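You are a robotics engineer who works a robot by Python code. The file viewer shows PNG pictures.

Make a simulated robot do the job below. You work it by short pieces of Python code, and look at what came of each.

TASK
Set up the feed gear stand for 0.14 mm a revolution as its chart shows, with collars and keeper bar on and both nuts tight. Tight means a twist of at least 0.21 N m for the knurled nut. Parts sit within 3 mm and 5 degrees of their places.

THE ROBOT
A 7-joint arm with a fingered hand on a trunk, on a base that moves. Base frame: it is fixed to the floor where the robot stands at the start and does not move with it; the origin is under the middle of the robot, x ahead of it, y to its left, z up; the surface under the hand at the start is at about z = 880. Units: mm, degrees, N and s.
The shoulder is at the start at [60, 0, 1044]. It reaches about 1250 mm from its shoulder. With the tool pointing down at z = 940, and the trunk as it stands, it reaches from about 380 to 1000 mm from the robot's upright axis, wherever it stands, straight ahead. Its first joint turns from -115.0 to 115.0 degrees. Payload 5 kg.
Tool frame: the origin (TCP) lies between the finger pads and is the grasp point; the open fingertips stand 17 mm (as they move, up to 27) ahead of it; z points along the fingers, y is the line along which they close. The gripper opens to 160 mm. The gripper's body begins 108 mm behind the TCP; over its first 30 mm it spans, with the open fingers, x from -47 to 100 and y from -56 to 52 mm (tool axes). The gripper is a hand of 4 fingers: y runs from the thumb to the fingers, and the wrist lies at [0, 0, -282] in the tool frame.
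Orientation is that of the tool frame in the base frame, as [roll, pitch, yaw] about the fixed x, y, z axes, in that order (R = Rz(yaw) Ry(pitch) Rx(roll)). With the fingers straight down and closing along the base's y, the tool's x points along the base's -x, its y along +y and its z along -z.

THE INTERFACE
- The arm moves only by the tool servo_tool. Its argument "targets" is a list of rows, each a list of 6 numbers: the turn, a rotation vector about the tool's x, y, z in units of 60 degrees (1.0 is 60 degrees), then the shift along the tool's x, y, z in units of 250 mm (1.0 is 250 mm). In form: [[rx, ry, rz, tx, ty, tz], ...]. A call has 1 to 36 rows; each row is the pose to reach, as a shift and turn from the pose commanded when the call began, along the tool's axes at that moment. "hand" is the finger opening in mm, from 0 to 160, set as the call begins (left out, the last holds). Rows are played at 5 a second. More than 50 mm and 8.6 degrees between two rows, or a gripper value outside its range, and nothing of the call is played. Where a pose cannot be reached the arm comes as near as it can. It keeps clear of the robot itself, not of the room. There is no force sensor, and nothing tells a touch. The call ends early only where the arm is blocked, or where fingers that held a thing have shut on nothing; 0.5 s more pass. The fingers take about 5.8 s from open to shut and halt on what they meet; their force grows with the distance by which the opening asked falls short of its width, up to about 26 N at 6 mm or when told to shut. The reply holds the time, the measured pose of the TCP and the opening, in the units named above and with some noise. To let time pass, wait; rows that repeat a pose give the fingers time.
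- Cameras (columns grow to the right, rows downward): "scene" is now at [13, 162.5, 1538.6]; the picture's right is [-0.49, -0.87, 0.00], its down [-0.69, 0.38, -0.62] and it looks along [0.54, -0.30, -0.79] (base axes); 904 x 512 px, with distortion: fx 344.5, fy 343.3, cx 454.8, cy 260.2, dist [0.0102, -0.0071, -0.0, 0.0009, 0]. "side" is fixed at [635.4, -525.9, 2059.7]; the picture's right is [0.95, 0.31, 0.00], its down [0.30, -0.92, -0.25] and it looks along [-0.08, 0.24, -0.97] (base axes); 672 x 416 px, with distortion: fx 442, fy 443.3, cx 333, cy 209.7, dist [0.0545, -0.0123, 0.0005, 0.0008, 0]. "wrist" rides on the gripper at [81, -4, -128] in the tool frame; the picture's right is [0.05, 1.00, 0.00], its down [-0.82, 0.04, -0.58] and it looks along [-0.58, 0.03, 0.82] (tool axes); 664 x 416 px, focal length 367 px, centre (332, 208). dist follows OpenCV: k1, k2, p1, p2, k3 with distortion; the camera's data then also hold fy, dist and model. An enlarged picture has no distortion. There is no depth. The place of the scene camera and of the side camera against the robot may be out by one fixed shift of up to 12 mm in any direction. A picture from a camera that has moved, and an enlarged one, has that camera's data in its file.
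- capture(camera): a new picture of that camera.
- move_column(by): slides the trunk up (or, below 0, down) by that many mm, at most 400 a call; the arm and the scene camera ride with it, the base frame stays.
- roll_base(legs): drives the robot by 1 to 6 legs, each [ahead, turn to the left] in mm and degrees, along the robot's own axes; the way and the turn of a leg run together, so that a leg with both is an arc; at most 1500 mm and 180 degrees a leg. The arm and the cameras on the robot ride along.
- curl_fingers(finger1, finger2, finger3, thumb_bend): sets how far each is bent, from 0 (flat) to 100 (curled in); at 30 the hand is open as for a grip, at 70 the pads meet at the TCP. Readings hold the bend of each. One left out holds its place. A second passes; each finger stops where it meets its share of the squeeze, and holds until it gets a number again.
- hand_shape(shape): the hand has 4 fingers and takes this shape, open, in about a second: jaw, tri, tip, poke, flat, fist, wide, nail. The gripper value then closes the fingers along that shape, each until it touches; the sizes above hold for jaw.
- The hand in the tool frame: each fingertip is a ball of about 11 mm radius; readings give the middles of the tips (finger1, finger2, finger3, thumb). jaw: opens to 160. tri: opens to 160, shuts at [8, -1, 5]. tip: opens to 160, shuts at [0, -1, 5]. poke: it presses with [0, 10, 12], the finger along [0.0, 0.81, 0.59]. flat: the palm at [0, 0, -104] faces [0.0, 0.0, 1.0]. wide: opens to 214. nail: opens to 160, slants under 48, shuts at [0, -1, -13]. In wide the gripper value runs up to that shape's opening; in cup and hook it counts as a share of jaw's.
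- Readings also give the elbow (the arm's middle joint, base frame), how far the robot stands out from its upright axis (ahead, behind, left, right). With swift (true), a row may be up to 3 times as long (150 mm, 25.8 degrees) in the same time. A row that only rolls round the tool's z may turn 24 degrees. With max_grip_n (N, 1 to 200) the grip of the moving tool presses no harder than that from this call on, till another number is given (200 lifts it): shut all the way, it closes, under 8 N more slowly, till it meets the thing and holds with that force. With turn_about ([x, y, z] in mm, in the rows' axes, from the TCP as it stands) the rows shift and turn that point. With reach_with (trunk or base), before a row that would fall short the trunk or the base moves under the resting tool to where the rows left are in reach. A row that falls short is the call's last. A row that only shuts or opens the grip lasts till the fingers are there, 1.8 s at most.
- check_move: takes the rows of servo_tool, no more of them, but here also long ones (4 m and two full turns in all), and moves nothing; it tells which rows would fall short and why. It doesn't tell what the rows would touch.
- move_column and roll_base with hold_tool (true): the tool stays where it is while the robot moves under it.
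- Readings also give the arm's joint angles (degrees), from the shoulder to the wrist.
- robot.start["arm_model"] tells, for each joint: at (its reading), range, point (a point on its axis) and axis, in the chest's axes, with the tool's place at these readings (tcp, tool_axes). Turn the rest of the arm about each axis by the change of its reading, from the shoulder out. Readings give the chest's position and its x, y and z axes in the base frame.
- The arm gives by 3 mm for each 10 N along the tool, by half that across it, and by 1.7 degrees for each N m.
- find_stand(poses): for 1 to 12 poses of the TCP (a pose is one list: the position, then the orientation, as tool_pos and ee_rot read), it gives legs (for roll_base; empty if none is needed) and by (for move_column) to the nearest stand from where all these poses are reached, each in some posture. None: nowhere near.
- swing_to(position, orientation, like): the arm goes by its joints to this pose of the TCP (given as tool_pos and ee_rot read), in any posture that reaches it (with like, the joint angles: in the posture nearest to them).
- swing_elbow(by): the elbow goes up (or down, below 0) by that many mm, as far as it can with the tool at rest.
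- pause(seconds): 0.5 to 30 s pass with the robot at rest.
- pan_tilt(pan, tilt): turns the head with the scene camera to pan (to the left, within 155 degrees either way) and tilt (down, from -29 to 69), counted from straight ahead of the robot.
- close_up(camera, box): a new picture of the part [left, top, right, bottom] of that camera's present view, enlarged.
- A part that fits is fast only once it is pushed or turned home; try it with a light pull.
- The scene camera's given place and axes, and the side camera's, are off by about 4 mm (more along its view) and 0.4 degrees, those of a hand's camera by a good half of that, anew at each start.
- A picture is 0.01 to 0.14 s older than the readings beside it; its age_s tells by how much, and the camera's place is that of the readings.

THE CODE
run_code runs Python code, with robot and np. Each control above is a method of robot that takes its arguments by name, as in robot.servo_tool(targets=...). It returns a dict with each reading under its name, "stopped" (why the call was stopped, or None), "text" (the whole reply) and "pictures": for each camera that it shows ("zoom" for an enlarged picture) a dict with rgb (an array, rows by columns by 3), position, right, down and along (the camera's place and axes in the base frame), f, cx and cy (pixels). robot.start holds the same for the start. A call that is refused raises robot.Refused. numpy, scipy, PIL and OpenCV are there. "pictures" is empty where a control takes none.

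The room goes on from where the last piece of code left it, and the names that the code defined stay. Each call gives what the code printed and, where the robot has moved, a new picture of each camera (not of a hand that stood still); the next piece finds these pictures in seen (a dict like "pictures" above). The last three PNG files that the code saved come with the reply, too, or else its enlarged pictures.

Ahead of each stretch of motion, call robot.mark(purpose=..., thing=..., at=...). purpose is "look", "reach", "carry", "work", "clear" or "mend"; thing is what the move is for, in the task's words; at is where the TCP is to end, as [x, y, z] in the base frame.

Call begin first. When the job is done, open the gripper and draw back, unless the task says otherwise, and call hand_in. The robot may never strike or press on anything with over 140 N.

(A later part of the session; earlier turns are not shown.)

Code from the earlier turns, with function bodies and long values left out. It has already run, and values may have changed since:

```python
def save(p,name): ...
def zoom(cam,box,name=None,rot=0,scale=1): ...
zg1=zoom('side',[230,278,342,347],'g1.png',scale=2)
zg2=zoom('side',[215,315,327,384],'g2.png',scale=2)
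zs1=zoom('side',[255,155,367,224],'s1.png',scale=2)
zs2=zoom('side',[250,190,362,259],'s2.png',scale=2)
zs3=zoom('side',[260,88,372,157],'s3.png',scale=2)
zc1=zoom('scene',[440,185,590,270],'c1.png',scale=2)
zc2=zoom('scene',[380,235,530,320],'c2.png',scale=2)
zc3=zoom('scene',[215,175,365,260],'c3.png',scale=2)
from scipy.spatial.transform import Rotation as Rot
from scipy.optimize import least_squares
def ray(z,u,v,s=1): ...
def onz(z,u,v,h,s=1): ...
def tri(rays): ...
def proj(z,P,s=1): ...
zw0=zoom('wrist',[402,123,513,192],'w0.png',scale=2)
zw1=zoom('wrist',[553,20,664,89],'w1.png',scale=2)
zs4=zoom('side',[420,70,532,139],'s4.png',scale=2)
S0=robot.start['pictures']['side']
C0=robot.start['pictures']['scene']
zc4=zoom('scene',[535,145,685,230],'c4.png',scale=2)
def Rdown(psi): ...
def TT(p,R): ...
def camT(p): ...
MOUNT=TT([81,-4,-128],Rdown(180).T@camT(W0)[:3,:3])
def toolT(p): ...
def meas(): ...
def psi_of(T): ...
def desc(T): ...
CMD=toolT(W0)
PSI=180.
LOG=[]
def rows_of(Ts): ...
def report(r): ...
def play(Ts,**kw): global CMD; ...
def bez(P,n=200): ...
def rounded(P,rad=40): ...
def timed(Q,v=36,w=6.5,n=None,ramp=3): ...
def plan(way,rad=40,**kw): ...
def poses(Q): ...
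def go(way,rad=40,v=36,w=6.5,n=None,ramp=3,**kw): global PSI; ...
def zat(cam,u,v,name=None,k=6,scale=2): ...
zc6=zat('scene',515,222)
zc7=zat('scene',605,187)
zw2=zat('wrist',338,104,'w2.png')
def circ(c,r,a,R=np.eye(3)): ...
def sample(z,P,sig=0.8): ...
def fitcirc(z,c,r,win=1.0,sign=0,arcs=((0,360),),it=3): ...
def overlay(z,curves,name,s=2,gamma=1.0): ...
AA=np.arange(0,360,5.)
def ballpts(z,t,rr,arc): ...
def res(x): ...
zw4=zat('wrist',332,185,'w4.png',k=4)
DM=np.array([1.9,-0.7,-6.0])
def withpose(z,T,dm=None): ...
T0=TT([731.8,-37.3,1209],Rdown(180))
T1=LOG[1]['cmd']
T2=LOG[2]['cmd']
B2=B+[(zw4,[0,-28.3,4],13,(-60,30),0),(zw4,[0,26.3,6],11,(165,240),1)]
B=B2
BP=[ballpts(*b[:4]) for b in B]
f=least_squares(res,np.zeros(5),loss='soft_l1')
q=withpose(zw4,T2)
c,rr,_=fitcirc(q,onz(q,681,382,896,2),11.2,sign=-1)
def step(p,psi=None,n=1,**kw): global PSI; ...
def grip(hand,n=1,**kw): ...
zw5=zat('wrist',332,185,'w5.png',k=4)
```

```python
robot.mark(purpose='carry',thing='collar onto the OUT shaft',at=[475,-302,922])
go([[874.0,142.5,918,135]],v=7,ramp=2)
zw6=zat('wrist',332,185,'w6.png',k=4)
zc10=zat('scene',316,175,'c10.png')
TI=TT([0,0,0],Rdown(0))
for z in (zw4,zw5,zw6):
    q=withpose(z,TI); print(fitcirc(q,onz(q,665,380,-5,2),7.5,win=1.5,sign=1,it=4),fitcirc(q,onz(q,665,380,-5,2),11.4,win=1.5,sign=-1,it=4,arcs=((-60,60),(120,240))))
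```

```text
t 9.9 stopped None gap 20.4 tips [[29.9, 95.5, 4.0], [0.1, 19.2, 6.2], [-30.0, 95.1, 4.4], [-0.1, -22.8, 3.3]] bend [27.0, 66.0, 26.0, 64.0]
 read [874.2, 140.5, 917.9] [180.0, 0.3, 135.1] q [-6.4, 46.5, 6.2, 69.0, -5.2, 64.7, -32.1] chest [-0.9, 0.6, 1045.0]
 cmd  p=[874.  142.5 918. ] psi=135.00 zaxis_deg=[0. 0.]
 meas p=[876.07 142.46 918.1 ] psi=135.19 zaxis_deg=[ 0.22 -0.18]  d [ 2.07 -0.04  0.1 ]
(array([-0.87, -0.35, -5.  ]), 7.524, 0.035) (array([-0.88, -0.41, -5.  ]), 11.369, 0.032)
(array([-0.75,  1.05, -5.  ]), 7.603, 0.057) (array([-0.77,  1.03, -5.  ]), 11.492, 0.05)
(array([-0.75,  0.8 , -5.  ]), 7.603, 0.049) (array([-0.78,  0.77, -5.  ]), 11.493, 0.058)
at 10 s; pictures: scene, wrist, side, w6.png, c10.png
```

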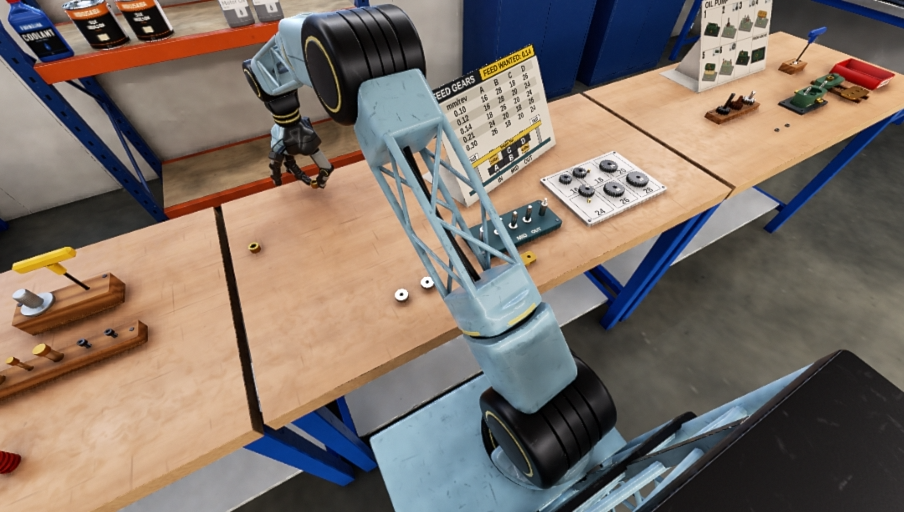

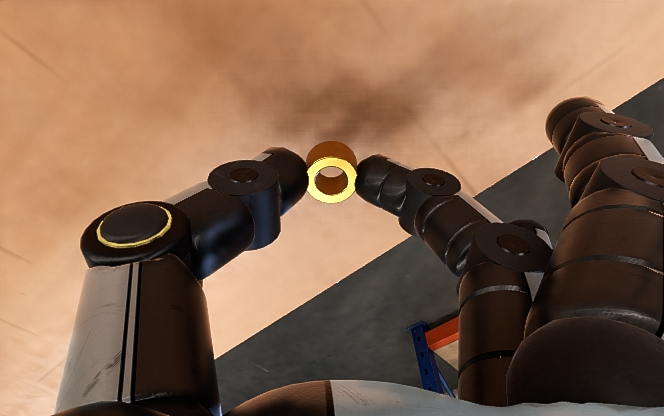

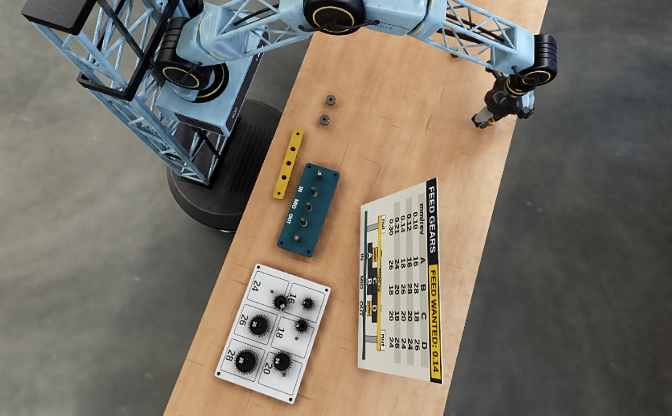

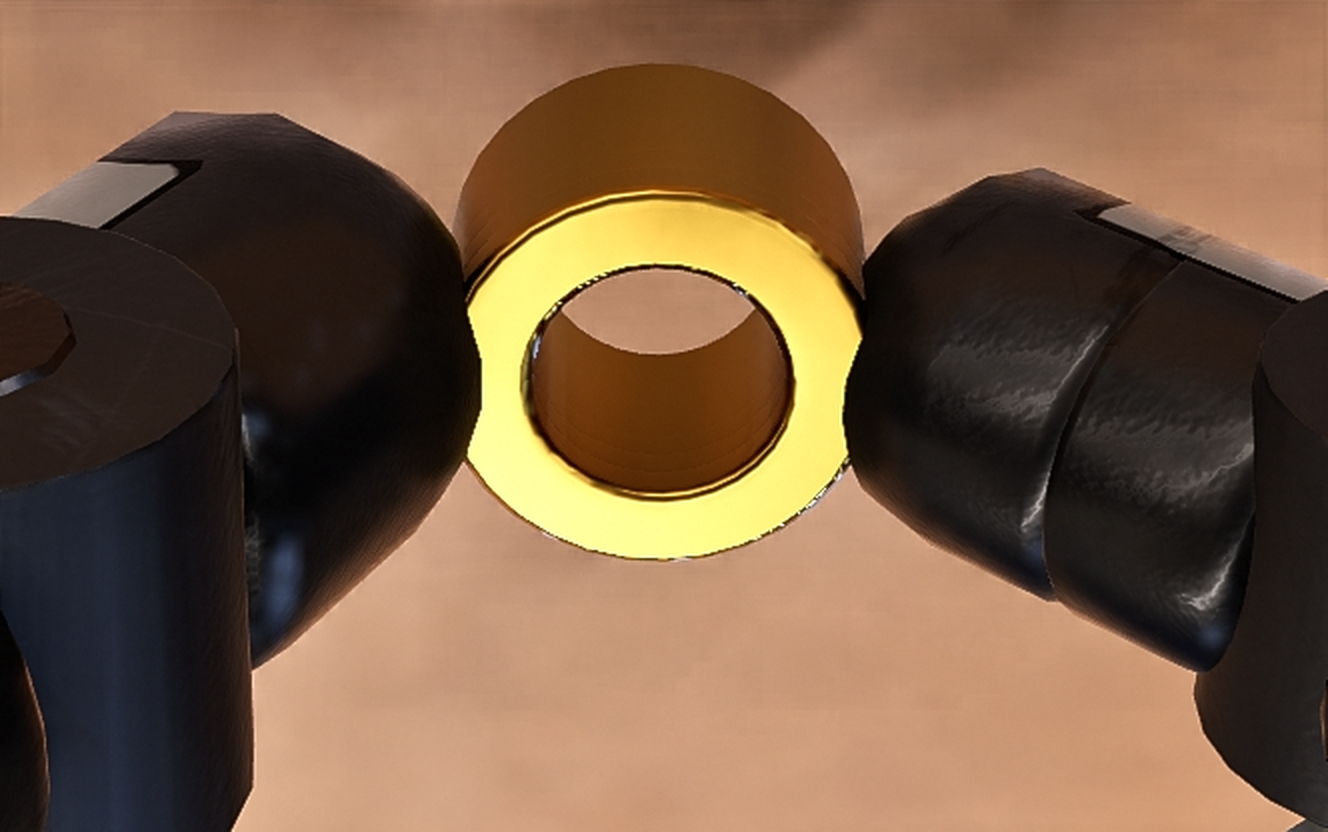

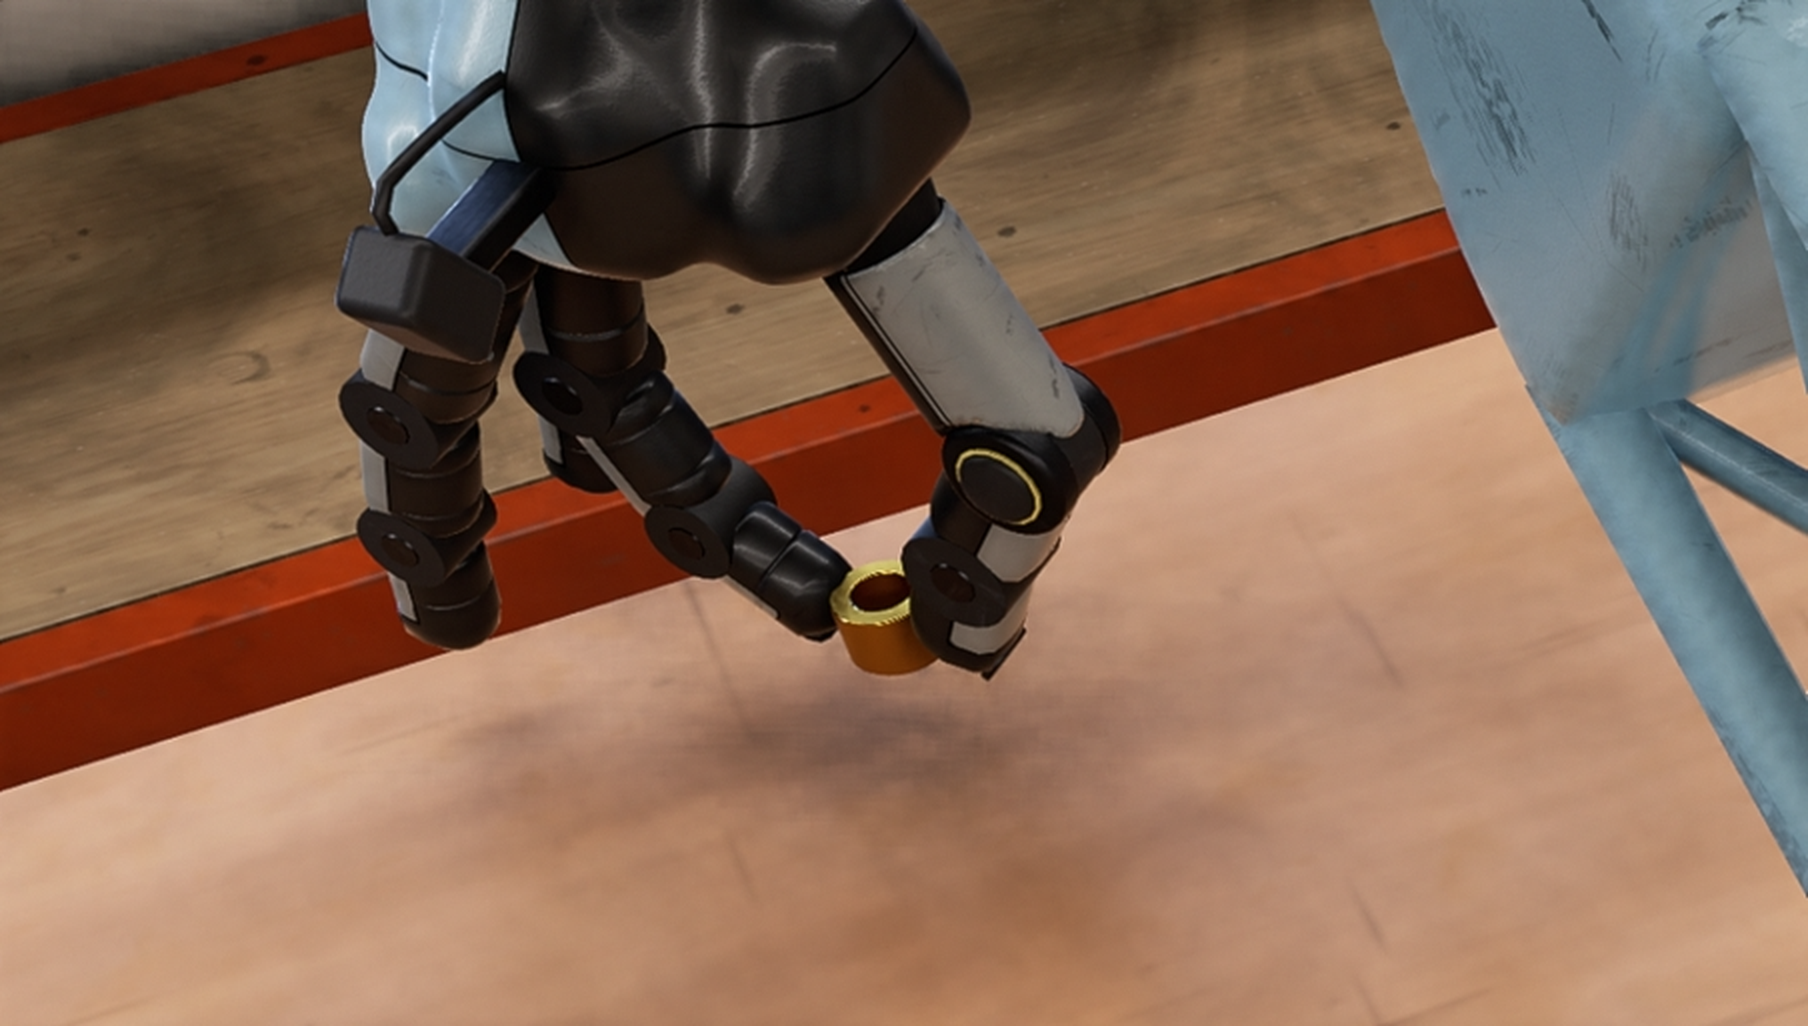

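```python
DM=np.array([2.1,-0.7,-7.2])
cb0,cb1,ct0,ct1=map(np.array,([607,-205,880.],[726,-605,880.],[749,-164,1148.],[868,-564,1148.]))
uu,vv=np.meshgrid(np.linspace(0,1,60),np.linspace(0,1,45)); uu=uu.ravel()[:,None];vv=vv.ravel()[:,None]
CH=(cb0*(1-uu)+cb1*uu)*(1-vv)+(ct0*(1-uu)+ct1*uu)*vv
from scipy.spatial import cKDTree
KD=cKDTree(CH)
HP=np.array([[x,y,z] for x in np.linspace(-50,50,5) for y in np.linspace(-90,138,10) for z in np.linspace(-100,15,5)]+[[x,y,z] for x in np.linspace(-80,105,7) for y in np.linspace(-60,60,5) for z in np.linspace(-330,-105,7)])
def clear(Q): return min(KD.query(HP@T[:3,:3].T+T[:3,3])[0].min() for T in poses(Q))
way=[[850,135,985,133],[485,-50,1020,100],[473,-302,1018,90]]
Q=plan(way,rad=[45,120],v=38); print(len(Q),clear(Q)); print(robot.check_move(targets=rows_of(poses(Q)))['text'])
if clear(Q)>35:
    r=go(way,rad=[45,120],v=38)
    zw7=zat('wrist',332,130,'w7.png',k=3)
```

```text
21 46.914696742771184
every row is in reach
fingertips at the last pose, as now bent (base frame): [[568.0, -273.0, 1014.0], [492.0, -303.0, 1012.0], [568.0, -333.0, 1014.0], [450.0, -303.0, 1014.0]]
t 14.5 stopped None gap 20.4 tips [[29.9, 95.5, 4.0], [0.1, 19.2, 6.2], [-30.1, 94.8, 4.4], [-0.1, -22.8, 3.3]] bend [27.0, 66.0, 26.0, 64.0]
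 read [472.4, -302.8, 1018.8] [-179.8, 0.2, 90.3] q [20.6, 8.4, -16.9, 117.4, 2.8, 54.7, -39.3] chest [-1.0, 0.5, 1045.0]
 cmd  p=[ 473. -302. 1018.] psi=90.00 zaxis_deg=[0. 0.]
 meas p=[ 473.48 -302.51 1018.43] psi=90.31 zaxis_deg=[-0.16 -0.1 ]  d [ 0.48 -0.51  0.43]
at 15 s; pictures: scene, wrist, side, w7.png
```

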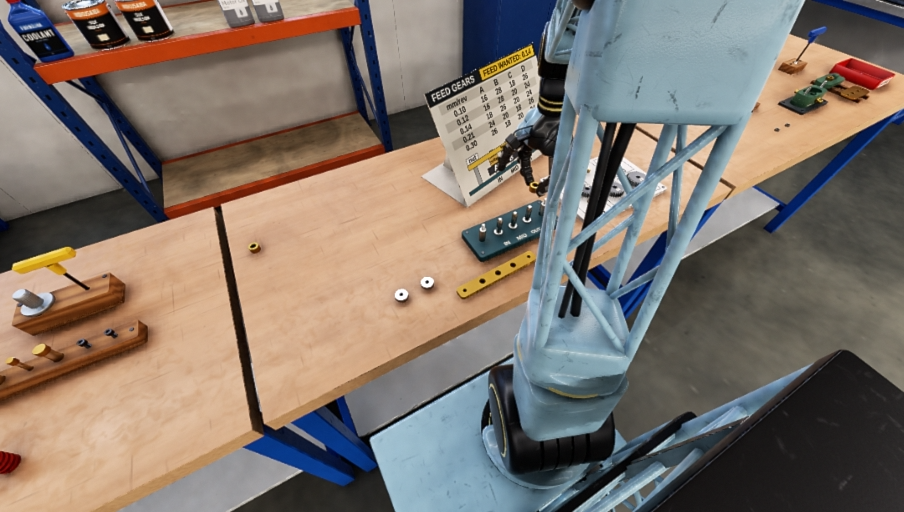

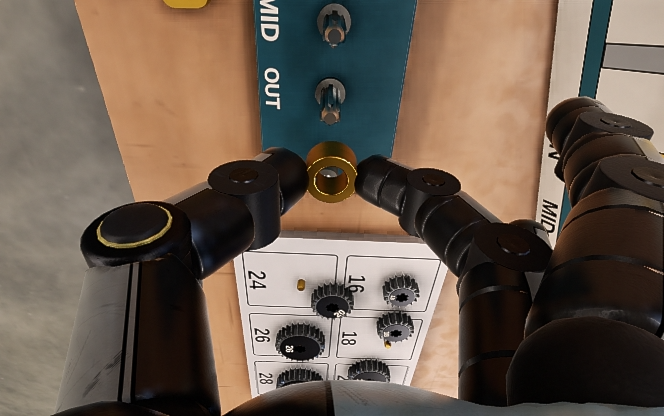

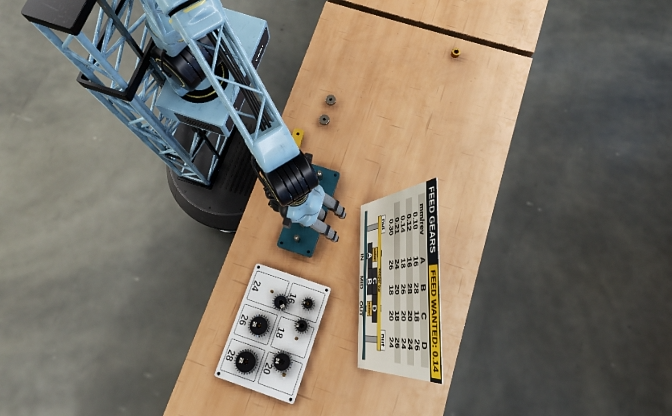

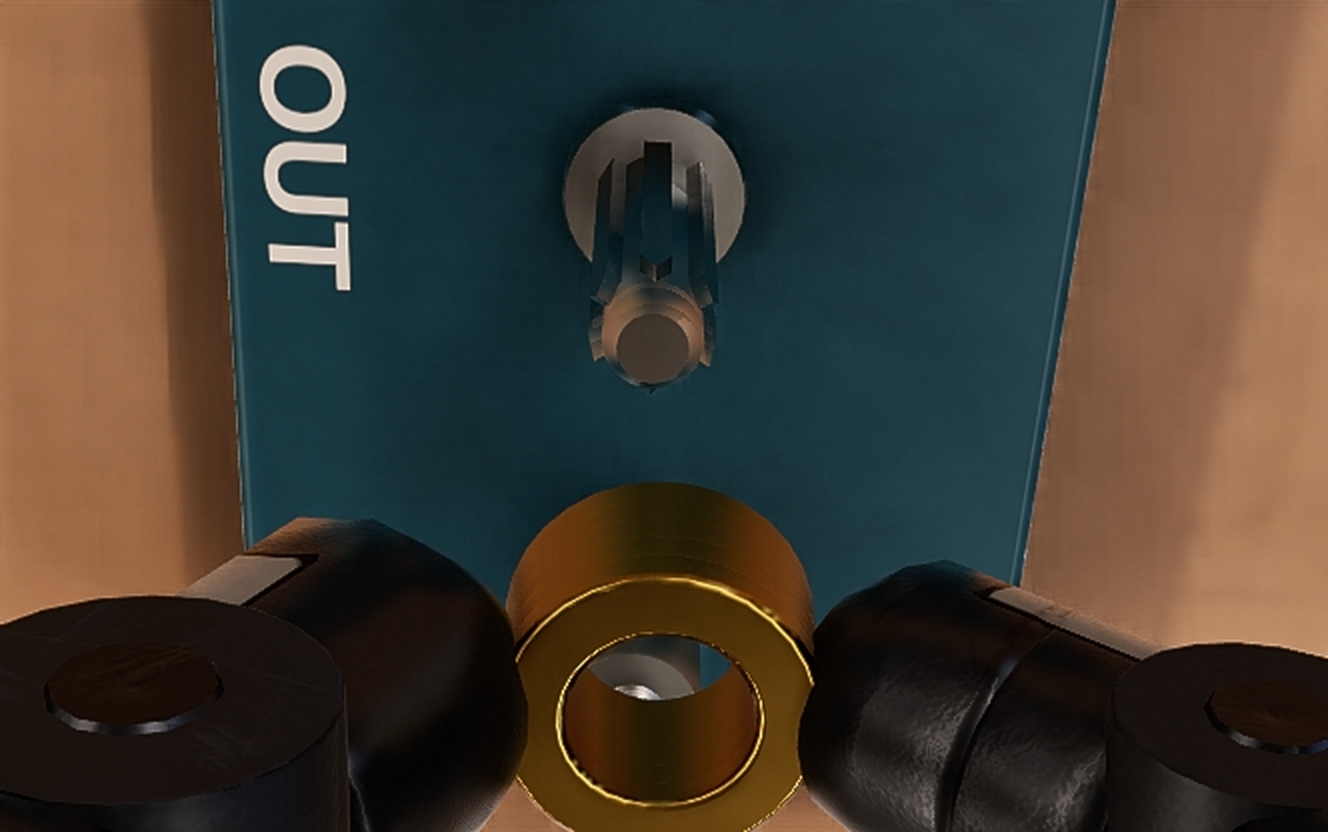

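```python
T7=CMD.copy()
zw8=zat('wrist',331,103,'w8.png'); zw9=zat('wrist',335,30,'w9.png'); zw10=zat('wrist',345,310,'w10.png',k=2.7)
zw11=zat('wrist',332,185,k=4)
zc11=zat('scene',505,222); zc12=zat('scene',480,270); zs6=zat('side',455,53)
zw12=zat('wrist',290,60,k=3.4)
```

```text
at 15 s; pictures: w8.png, w9.png, w10.png
```

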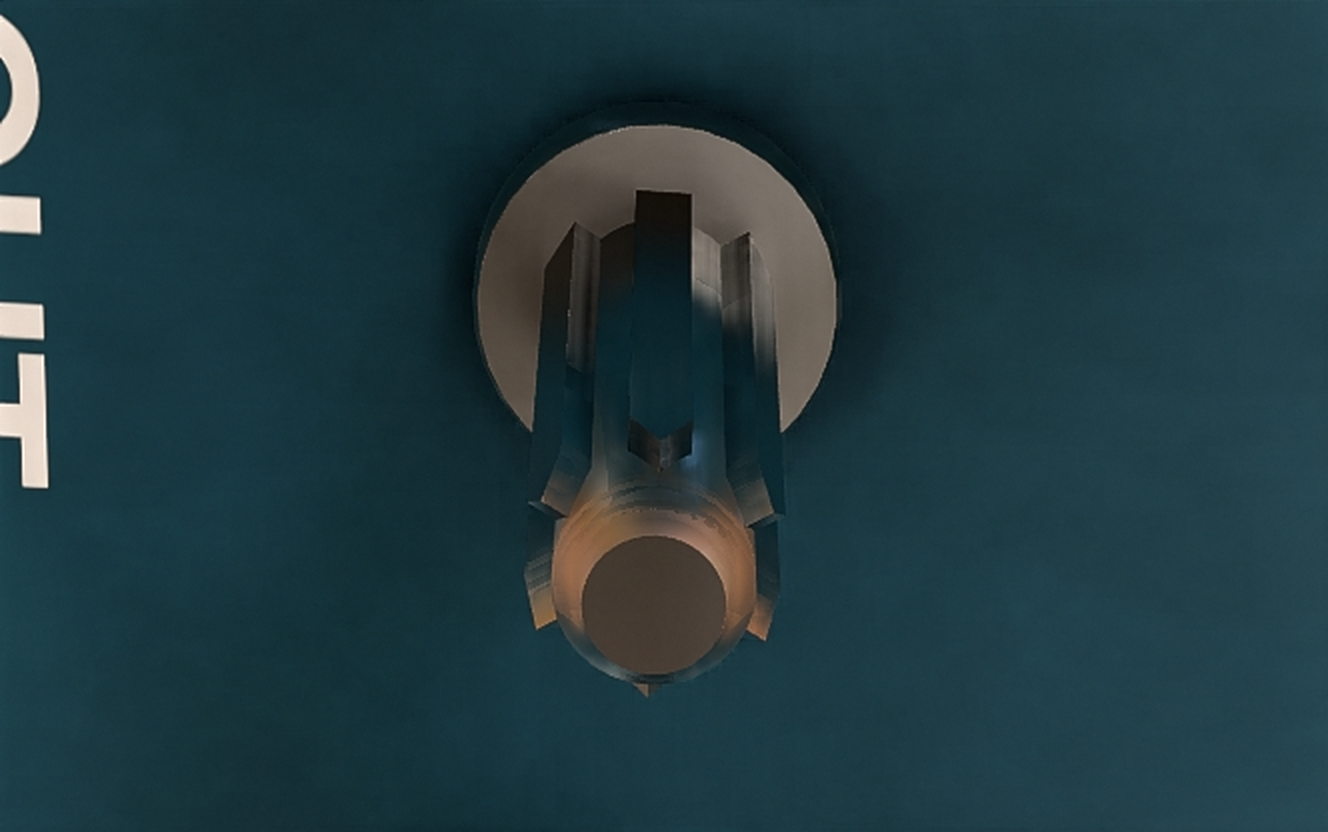

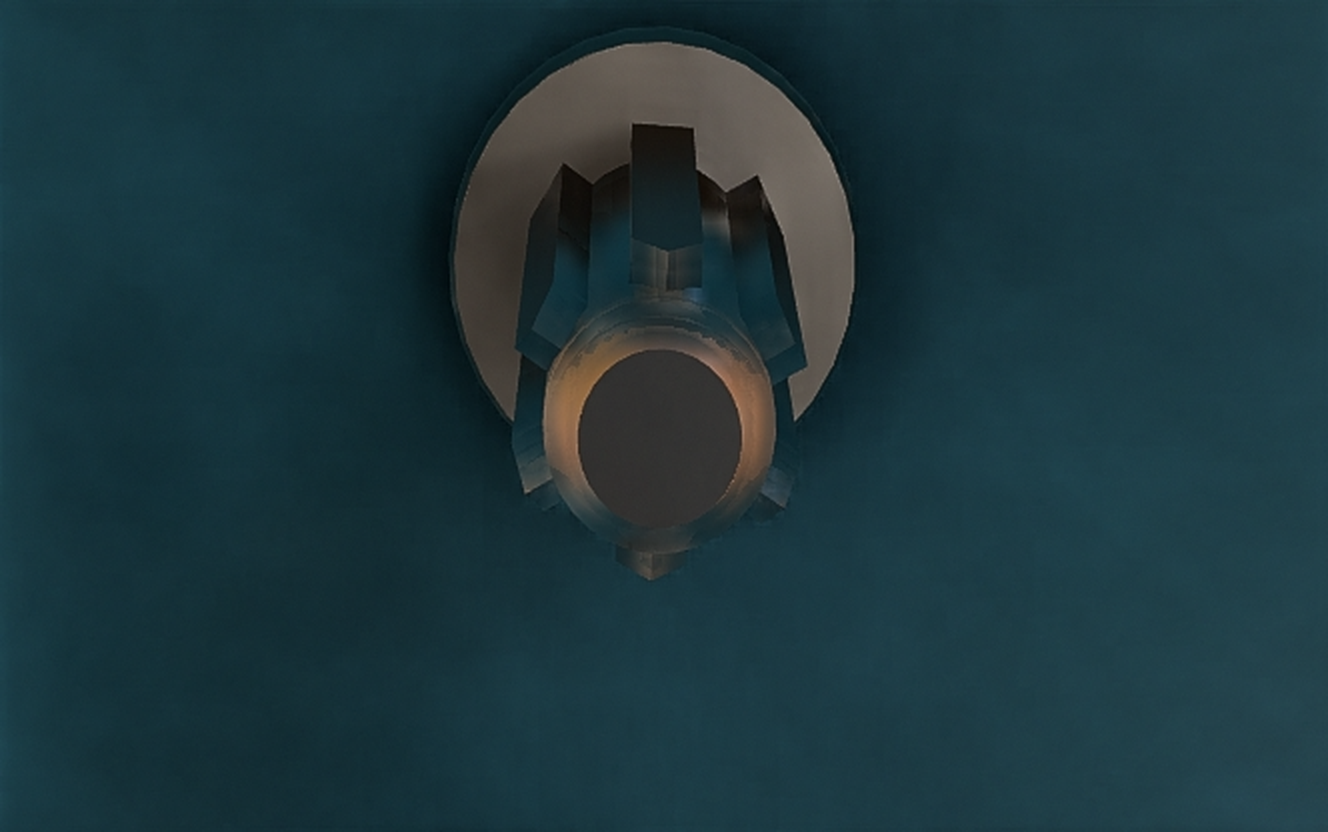

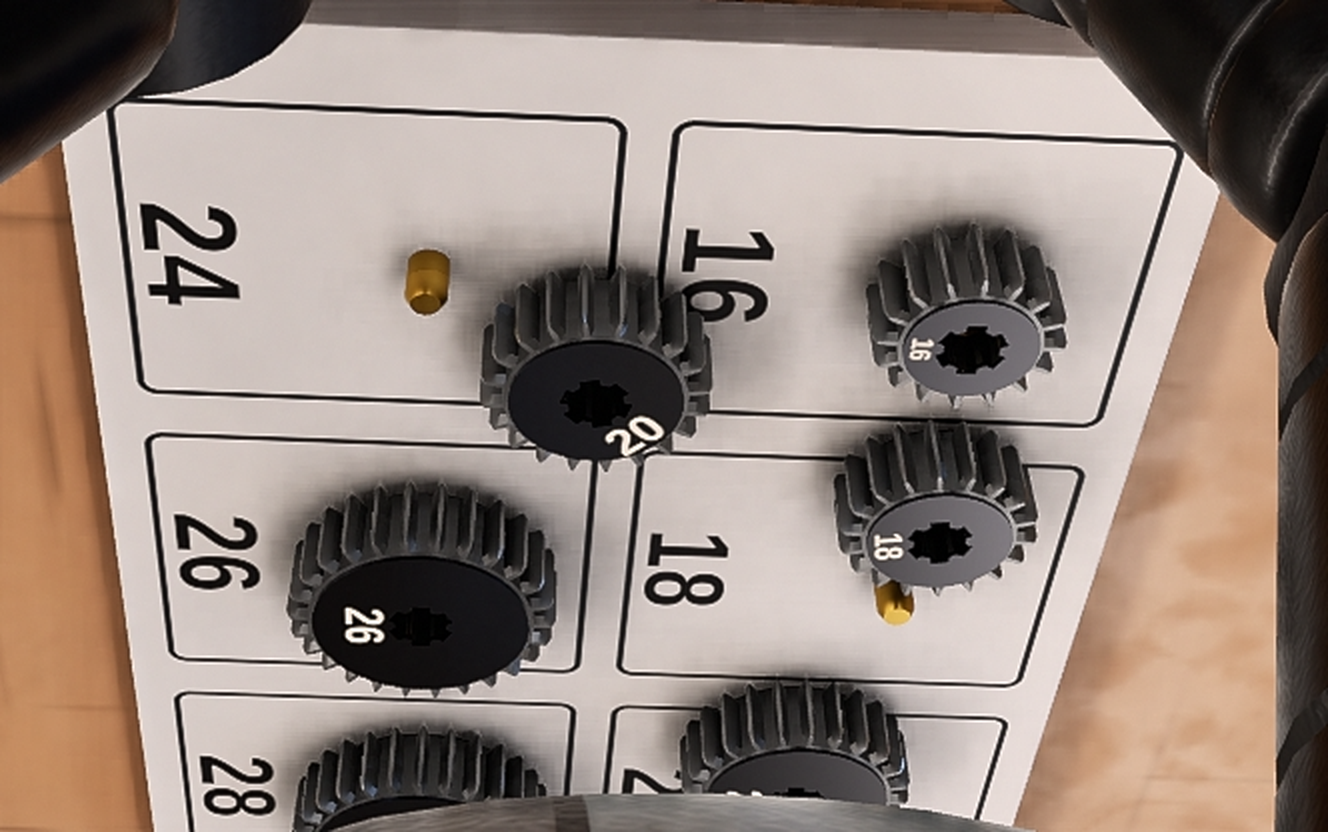

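```python
def show(z,name,s=2,gamma=1.0): overlay(z,[],name,s,gamma)
show(zc11,'a.png');show(zc7,'b.png');show(zs6,'c.png')
```

```text
at 15 s; pictures: a.png, b.png, c.png
```

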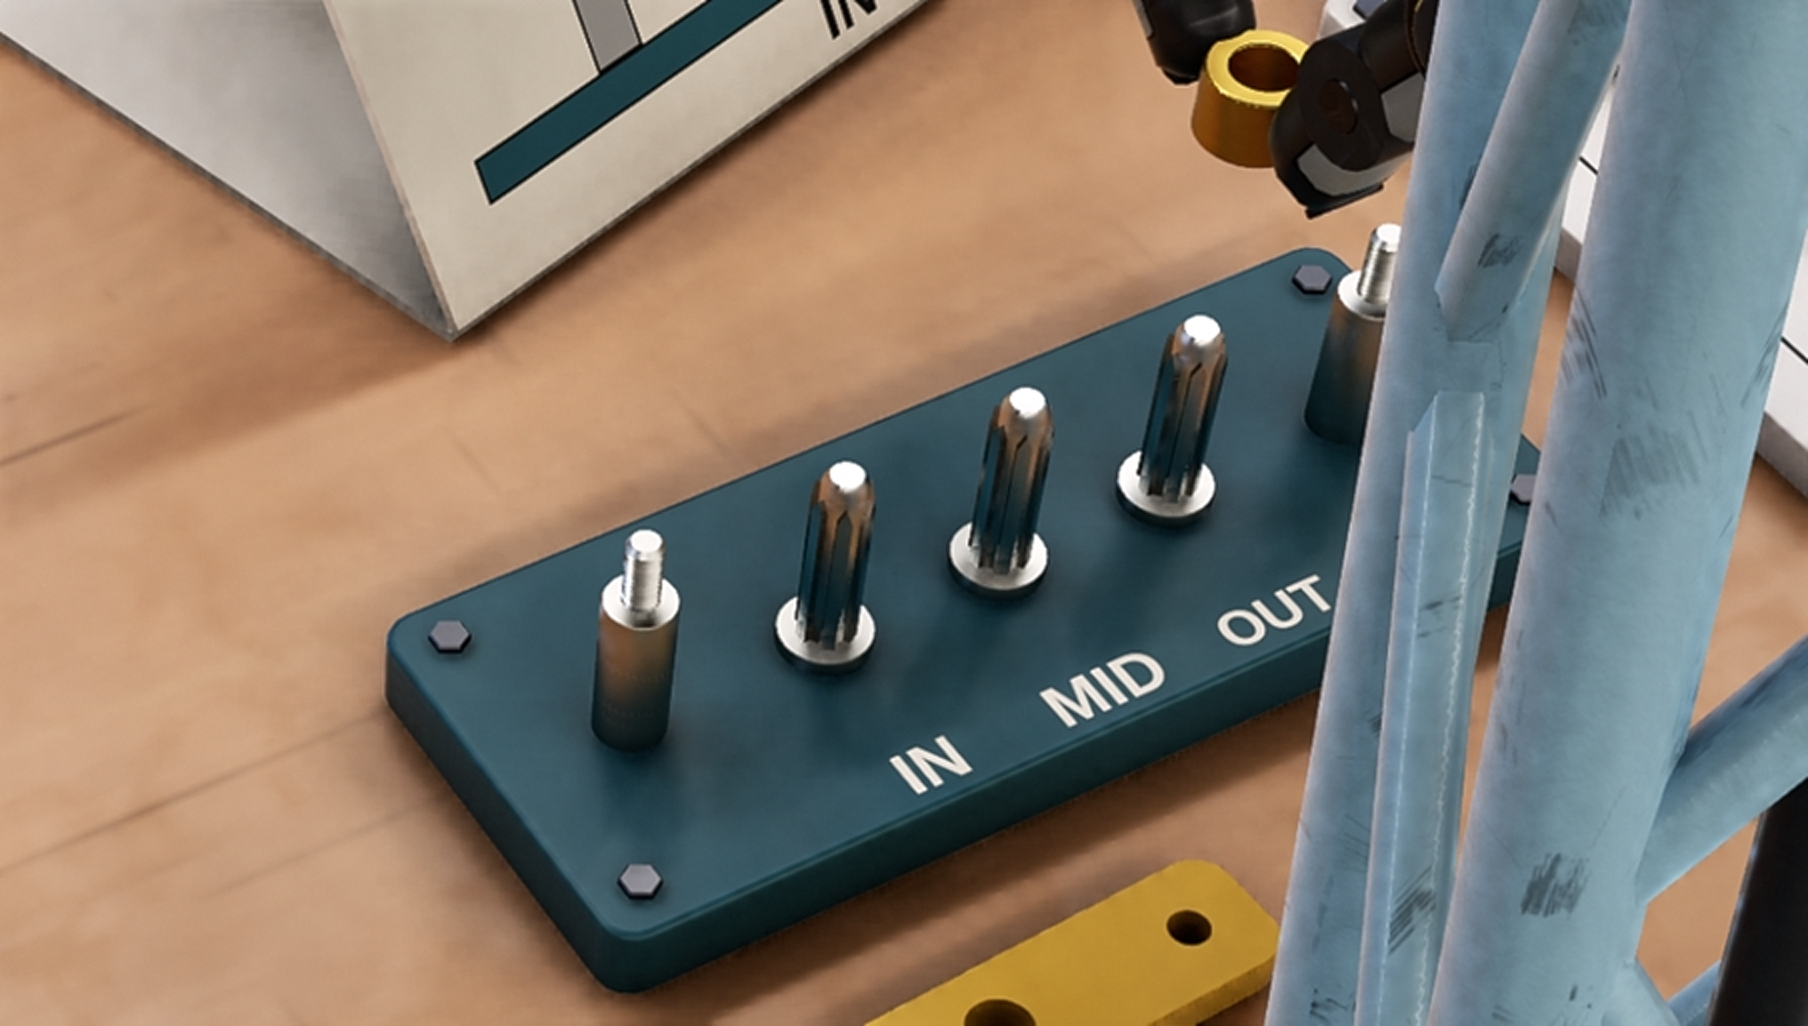

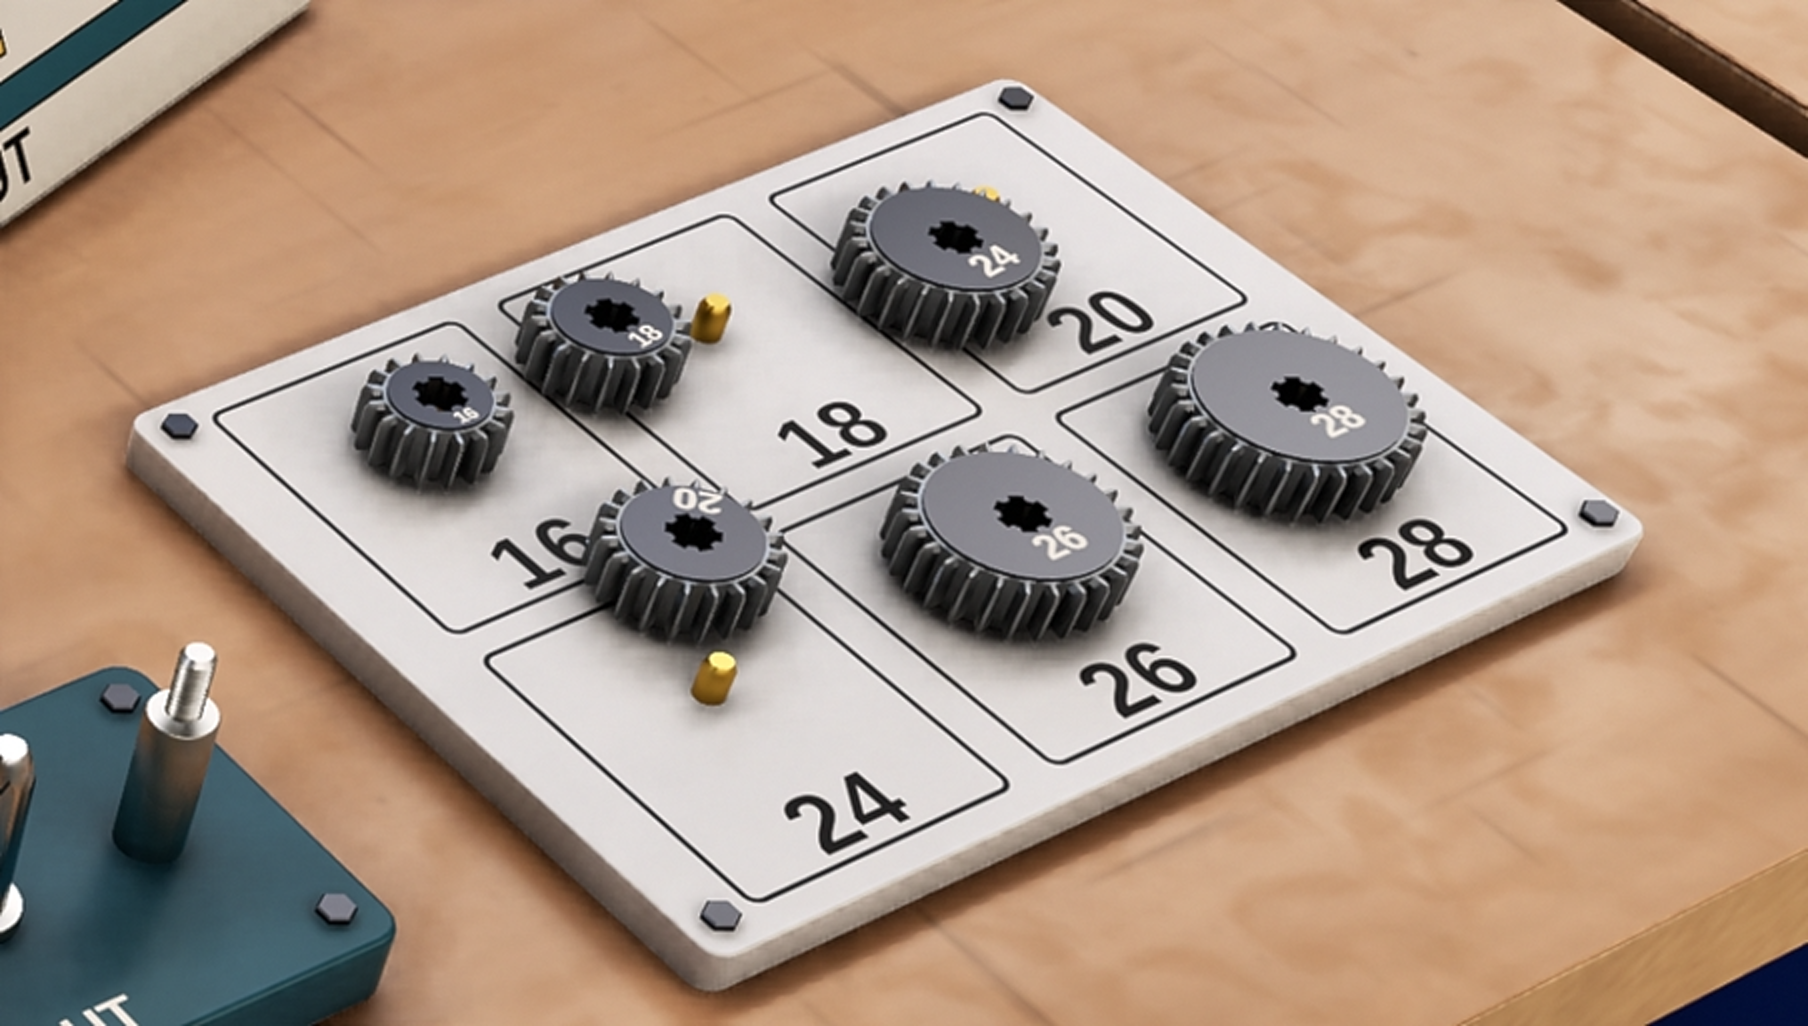

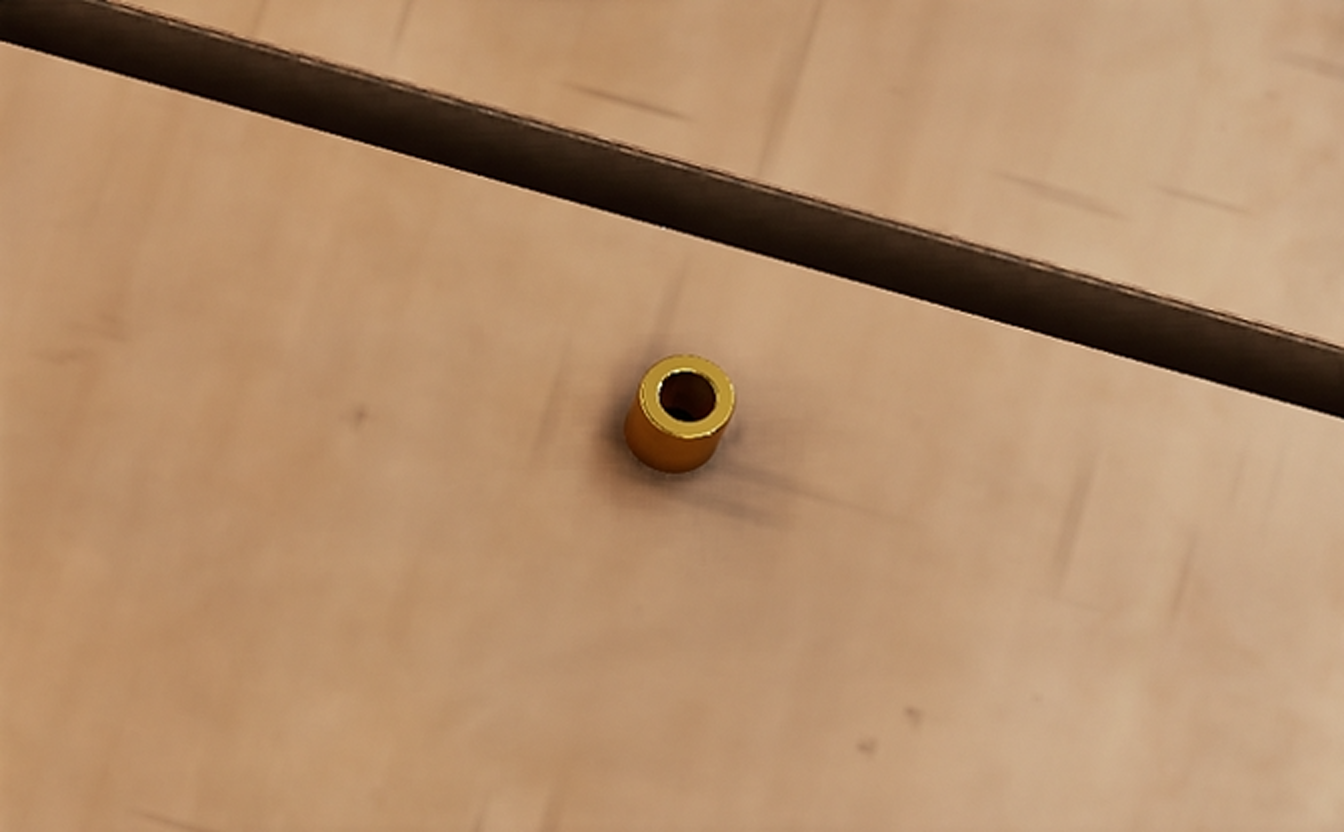

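```python
def ndir(z,u,v,s=2): return np.array([(u/s-z['cx'])/z['f'],(v/s-z['cy'])/z['f']])
OBS=[]
def ob(name,cam,z,u,v,sig=1.0): OBS.append((name,cam,ndir(z,u,v),sig/2/z['f']))
for n,z,u,v in [('b00',zs1,650,143),('b10',zs1,960,240),('b01',zs2,376,635),('b11',zs2,699,741),('P1t',zs1,768,198),('INt',zs1,698,402),('MIDt',zs1,633,584),('OUTt',zs2,626,352),('P2t',zs2,550,556),('P2s',zs2,556,571),('INf',zs1,708,459),('MIDf',zs1,645,637),('OUTf',zs2,640,398),
 ('h4',zs1,286,460),('h3',zs1,347,270),('h2',zs1,402,99),('h1',zs3,396,730),('h0',zs3,453,549),('nut1',zs3,771,373),('nut2',zs3,846,138),('g20',zg1,605,293),('g16',zg1,933,312),('g18',zg1,858,575),('g26',zg1,345,573),('g24',zg2,804,564),('g28',zg2,369,561),('peg24',zg1,498,164),('peg18',zg1,795,727),('colA',zs4,822,636),('colB',zs6,687,396)]: ob(n,'side',z,u,v)
for n,z,u,v in [('b00',zc1,519,815),('b10',zc1,327,569),('b01',zc1,1410,421),('P1t',zc1,524,474),('INt',zc1,726,408),('MIDt',zc1,907,333),('MIDf',zc1,878,488),('h4',zc1,1070,862),('h0',zc2,1022,667),('h1',zc2,1234,555),('nut1',zc2,570,565),('nut2',zc2,260,716),('g20',zc4,630,525),('g18',zc4,549,309),('g28',zc4,1239,386),('peg24',zc4,660,657),('colA',zc3,1213,145),('colB',zc3,461,854)]: ob(n,('scene',0),z,u,v,1.3)
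for n,z,u,v in [('b11',zc6,1193,277),('b01',zc6,1410,486),('P2t',zc6,1272,234),('P2s',zc6,1256,294),('OUTt',zc6,1083,327),('OUTf',zc6,1048,483),('P1s',zc6,522,600),('INf',zc6,706,628),('g16',zc7,439,394),('g18',zc7,612,315),('g20',zc7,693,532),('g24',zc7,955,238),('g26',zc7,1023,513),('g28',zc7,1300,393),('peg24',zc7,721,662),('peg18',zc7,717,302)]: ob(n,('scene',1),z,u,v,1.3)
for n,z,u,v in [('b00',zc11,640,880),('b10',zc11,449,635),('b11',zc11,1312,278),('P1t',zc11,645,542),('INt',zc11,847,475),('MIDt',zc11,1027,401),('OUTt',zc11,1202,328),('INf',zc11,825,629),('MIDf',zc11,999,555),('OUTf',zc11,1166,484),('h4',zc11,1189,927),('h3',zc11,999,1025),('held7',zc11,1262,68)]: ob(n,('scene',7),z,u,v,1.3 if n[0]!='h' else 2.5)
ob('colA',('wrist',0),zw0,677,436);ob('colB',('wrist',0),zw1,1228,415,2);ob('colA',('wrist',1),zw2,663,457,2);ob('colA',('wrist',2),zw4,681,384,2)
q8=withpose(zw8,T7);q9=withpose(zw9,T7)
for n,q,z,uv,h,r0,arcs in (('OUTt',q8,zw8,(654,605),950,3.3,((0,360),)),('OUTf',q8,zw8,(657,305),904,10,((-35,215),)),('MIDt',q9,zw9,(660,438),950,3.3,((0,360),)),('MIDf',q9,zw9,(655,268),904,10,((-35,215),))):
    c,rr,e=fitcirc(q,onz(q,*uv,h,2),r0,win=.5,arcs=arcs); u,v=proj(q,c,2); print(n,c,rr,e,u,v); ob(n,('wrist',7),z,u,v,1.5)
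for n,u,v in [('g20',596,402),('g16',971,349),('g18',940,542),('g26',421,626),('peg24',426,302),('peg18',897,616)]: ob(n,('wrist',7),zw10,u,v,1.3)
q=withpose(zw11,TI); c,rr,e=fitcirc(q,onz(q,660,382,-2.5,2),7.5,win=.8); print('held',c,rr,e); ob('held7',('wrist',7),zw11,*proj(q,c,2),2)
def readT(r): return TT(r['tool_pos'],Rot.from_euler('xyz',r['ee_rot'],degrees=True).as_matrix())
def avgT(Ts): return TT(np.mean([T[:3,3] for T in Ts],0),Rot.from_matrix([T[:3,:3] for T in Ts]).mean().as_matrix())
def estT(L): return avgT([L['cmd'],L['meas'],readT(L['r'])])
TP={0:estT(LOG[0]),1:estT(LOG[1]),2:estT(LOG[2]),7:estT(LOG[-1])}
def dT(x): return TT(x[:3],Rot.from_rotvec(np.radians(x[3:6])).as_matrix())
PR={}
def par(n,v,s): PR[n]=(np.atleast_1d(np.array(v,float)),np.atleast_1d(np.array(s,float))+0*np.atleast_1d(np.array(v,float)))
par('side',[0]*7,[8,8,10,.4,.4,.4,.005]);par('scene',[0]*7,[8,8,10,.4,.4,.4,.005]);par('mount',[0]*7,[3,3,4,.25,.25,.25,.005])
par('stand',[474,-260,0],[50,50,5]);par('s',44,1);par('dp',92,5);par('bolt',[38,113],5)
for n,v in dict(zf=904,zt=950,zs=937,zp=955,zb=902,zg=910,zpeg=903,zcol=896,znut=896,zbar=890).items(): par(n,v,30)
for n,cam,d,s in OBS:
    if cam=='side' and n[0] in 'ghnpc':
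        C=camT(S0); v=C[:3,:3]@np.r_[d,1]; par(n,(C[:3,3]+v*(900-C[2,3])/v[2])[:2],50)
    if cam[0]=='scene': par(cam,[0]*6,[.2,.2,.2,.02,.02,.02])
    if cam[0]=='wrist': par(cam,[0]*6,[.5,.5,.5,.1,.1,.1])
par('held7',[473,-302,1015],30)
def LM(P,n):
    if n.startswith('held'): return P[n]
    x,y,a=P['stand'];a=np.radians(a);ex=np.array([np.cos(a),np.sin(a)]);ey=np.array([-np.sin(a),np.cos(a)]);o=np.array([x,y])
    if n[0]=='b': return np.r_[o+ex*P['bolt'][0]*(1 if n[1]=='1' else -1)+ey*P['bolt'][1]*(-1 if n[2]=='1' else 1),P['zb']]
    if n[0] in 'PIMO':
        k={'P1':P['dp'][0],'IN':P['s'][0],'MID':0,'OUT':-P['s'][0],'P2':-P['dp'][0]}[n[:-1]]
        return np.r_[o+ey*k,P['zp' if n[0]=='P' and n[-1]=='t' else 'z'+n[-1]]]
    return np.r_[P[n],P[{'g':'zg','p':'zpeg','c':'zcol','n':'znut','h':'zbar'}[n[0]]]]
def mountT(P):
    m=P['mount']; return TT(MOUNT[:3,3]+m[:3],Rot.from_rotvec(np.radians(m[3:6])).as_matrix()@MOUNT[:3,:3])
def camof(P,cam):
    if cam=='side': return camT(S0)@dT(P['side']),1+P['side'][6]
    if cam[0]=='scene': return camT(C0)@dT(P['scene'])@dT(P.get(cam,np.zeros(6))),1+P['scene'][6]
    return TP[cam[1]]@dT(P[cam])@mountT(P),1+P['mount'][6]
def BA(show_=True):
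    keys=list(PR); idx=np.cumsum([0]+[len(PR[k][0]) for k in keys]); x0=np.concatenate([PR[k][0] for k in keys]); sg=np.concatenate([PR[k][1] for k in keys])
    def un(y): x=x0+y*sg; return {k:x[idx[i]:idx[i+1]] for i,k in enumerate(keys)}
    def rs(y):
        P=un(y); cs={c:camof(P,c) for c in set(o[1] for o in OBS)}; out=[]
        for n,cam,d,s in OBS:
            C,k=cs[cam]; q=(LM(P,n)-C[:3,3])@C[:3,:3]; out.append((q[:2]/q[2]*k-d)/s)
        Mn=mountT(P)
        for b,(D,E) in zip(B,BP):
            Dc=D@MOUNT[:3,:3]; Dc=Dc*[1,1,1+P['mount'][6]]; Dn=Dc@Mn[:3,:3].T; Dn/=np.linalg.norm(Dn,axis=1)[:,None]
            out.append((np.linalg.norm(np.cross(np.array(b[1])-Mn[:3,3],Dn),axis=1)-b[2])/.5/np.sqrt(len(D))*1.4)
        return np.r_[np.concatenate(out),y]
    f=least_squares(rs,np.zeros(len(x0)),method='lm'); P=un(f.x); sd=np.sqrt(np.diag(np.linalg.inv(f.jac.T@f.jac)))*sg
    if show_:
        print('cost',f.cost)
        for i,k in enumerate(keys): print(k,P[k].round(3),sd[idx[i]:idx[i+1]].round(2))
        print('f',P['side'][6],P['scene'][6],P['mount'][6])
    e=np.linalg.norm(f.fun[:2*len(OBS)].reshape(-1,2),axis=1); print('worst',[(OBS[i][:2],e[i].round(1)) for i in np.argsort(-e)[:5]])
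    return P
P=BA()
```

```text
OUTt [ 471.21 -299.22  950.  ] 3.499 0.02 653.7595783299997 605.7613362717125
OUTf [ 471.22 -299.73  904.  ] 10.206 0.02 657.2683959422554 308.04532533609495
MIDt [ 471.4  -255.38  950.  ] 3.491 0.01 659.7836416727412 439.70922962049235
MIDf [ 471.39 -255.69  904.  ] 10.204 0.019 654.6573803365469 269.9030390747207
held [ 0.43  0.84 -2.5 ] 7.292 0.053
cost 26.55510341262335
side [-1.43 -7.72 -5.6  -0.17 -0.19 -0.11 -0.  ] [2.27 1.97 5.23 0.09 0.1  0.07 0.  ]
scene [-1.96  4.73 -6.62 -0.16 -0.26 -0.14 -0.  ] [1.18 1.6  3.41 0.09 0.07 0.06 0.  ]
mount [ 1.21 -0.72 -6.61 -0.11  0.2  -0.02 -0.  ] [0.56 0.35 0.66 0.09 0.09 0.1  0.  ]
stand [ 471.32 -256.09    0.02] [0.49 0.62 0.08]
s [44.04] [0.09]
dp [92.05] [0.16]
bolt [ 37.99 112.96] [0.1  0.18]
zf [903.2] [0.94]
zt [948.53] [0.9]
zs [936.47] [0.95]
zp [953.45] [0.92]
zb [901.48] [0.93]
zg [907.45] [0.95]
zpeg [901.05] [0.96]
zcol [896.09] [1.03]
znut [894.86] [0.99]
zbar [889.65] [0.97]
h4 [ 376.9  -239.23] [0.58 0.66]
h3 [ 374.61 -191.33] [0.58 0.65]
h2 [ 372.37 -147.47] [0.58 0.65]
h1 [ 369.93 -103.38] [0.55 0.61]
h0 [367.4  -55.42] [0.55 0.61]
nut1 [425.82   9.55] [0.52 0.58]
nut2 [423.24  74.2 ] [0.55 0.59]
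g20 [ 484.84 -514.48] [0.7 0.9]
g16 [ 552.51 -496.07] [0.67 0.88]
g18 [ 555.48 -552.48] [0.72 0.95]
g26 [ 452.54 -586.28] [0.78 0.99]
g24 [ 537.98 -648.31] [0.83 1.08]
g28 [ 452.65 -676.21] [0.87 1.12]
peg24 [ 452.46 -496.11] [0.69 0.88]
peg18 [ 552.63 -586.19] [0.76 1.  ]
colA [874.27 142.91] [0.61 0.52]
colB [729.18 336.45] [0.75 0.6 ]
('scene', 0) [-0.01 -0.01 -0.03 -0.    0.    0.01] [0.18 0.18 0.19 0.01 0.01 0.02]
('scene', 1) [-0.03  0.03  0.02 -0.   -0.01 -0.01] [0.18 0.18 0.2  0.02 0.01 0.02]
('scene', 7) [ 0.04 -0.02  0.    0.    0.   -0.  ] [0.18 0.18 0.2  0.02 0.01 0.02]
('wrist', 0) [-0.19  0.02 -0.08 -0.01 -0.05  0.03] [0.46 0.44 0.46 0.08 0.08 0.08]
('wrist', 1) [ 0.1   0.08  0.03 -0.01  0.01 -0.  ] [0.38 0.36 0.49 0.1  0.1  0.1 ]
('wrist', 2) [-0.14 -0.21 -0.07  0.   -0.    0.  ] [0.4  0.37 0.47 0.1  0.1  0.1 ]
('wrist', 7) [ 0.06 -0.08  0.15 -0.    0.08 -0.05] [0.47 0.48 0.47 0.08 0.08 0.08]
held7 [ 472.27 -301.72 1015.9 ] [0.52 0.85 1.19]
f -0.0005510916403349967 -4.209905864443641e-06 -0.0008524922258929064
worst [(('g20', ('scene', 0)), np.float64(1.2)), (('g24', ('scene', 1)), np.float64(1.0)), (('peg18', ('wrist', 7)), np.float64(0.9)), (('b01', ('scene', 1)), np.float64(0.9)), (('INf', 'side'), np.float64(0.9))]
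at 15 s; pictures: none, as the robot has not moved
```

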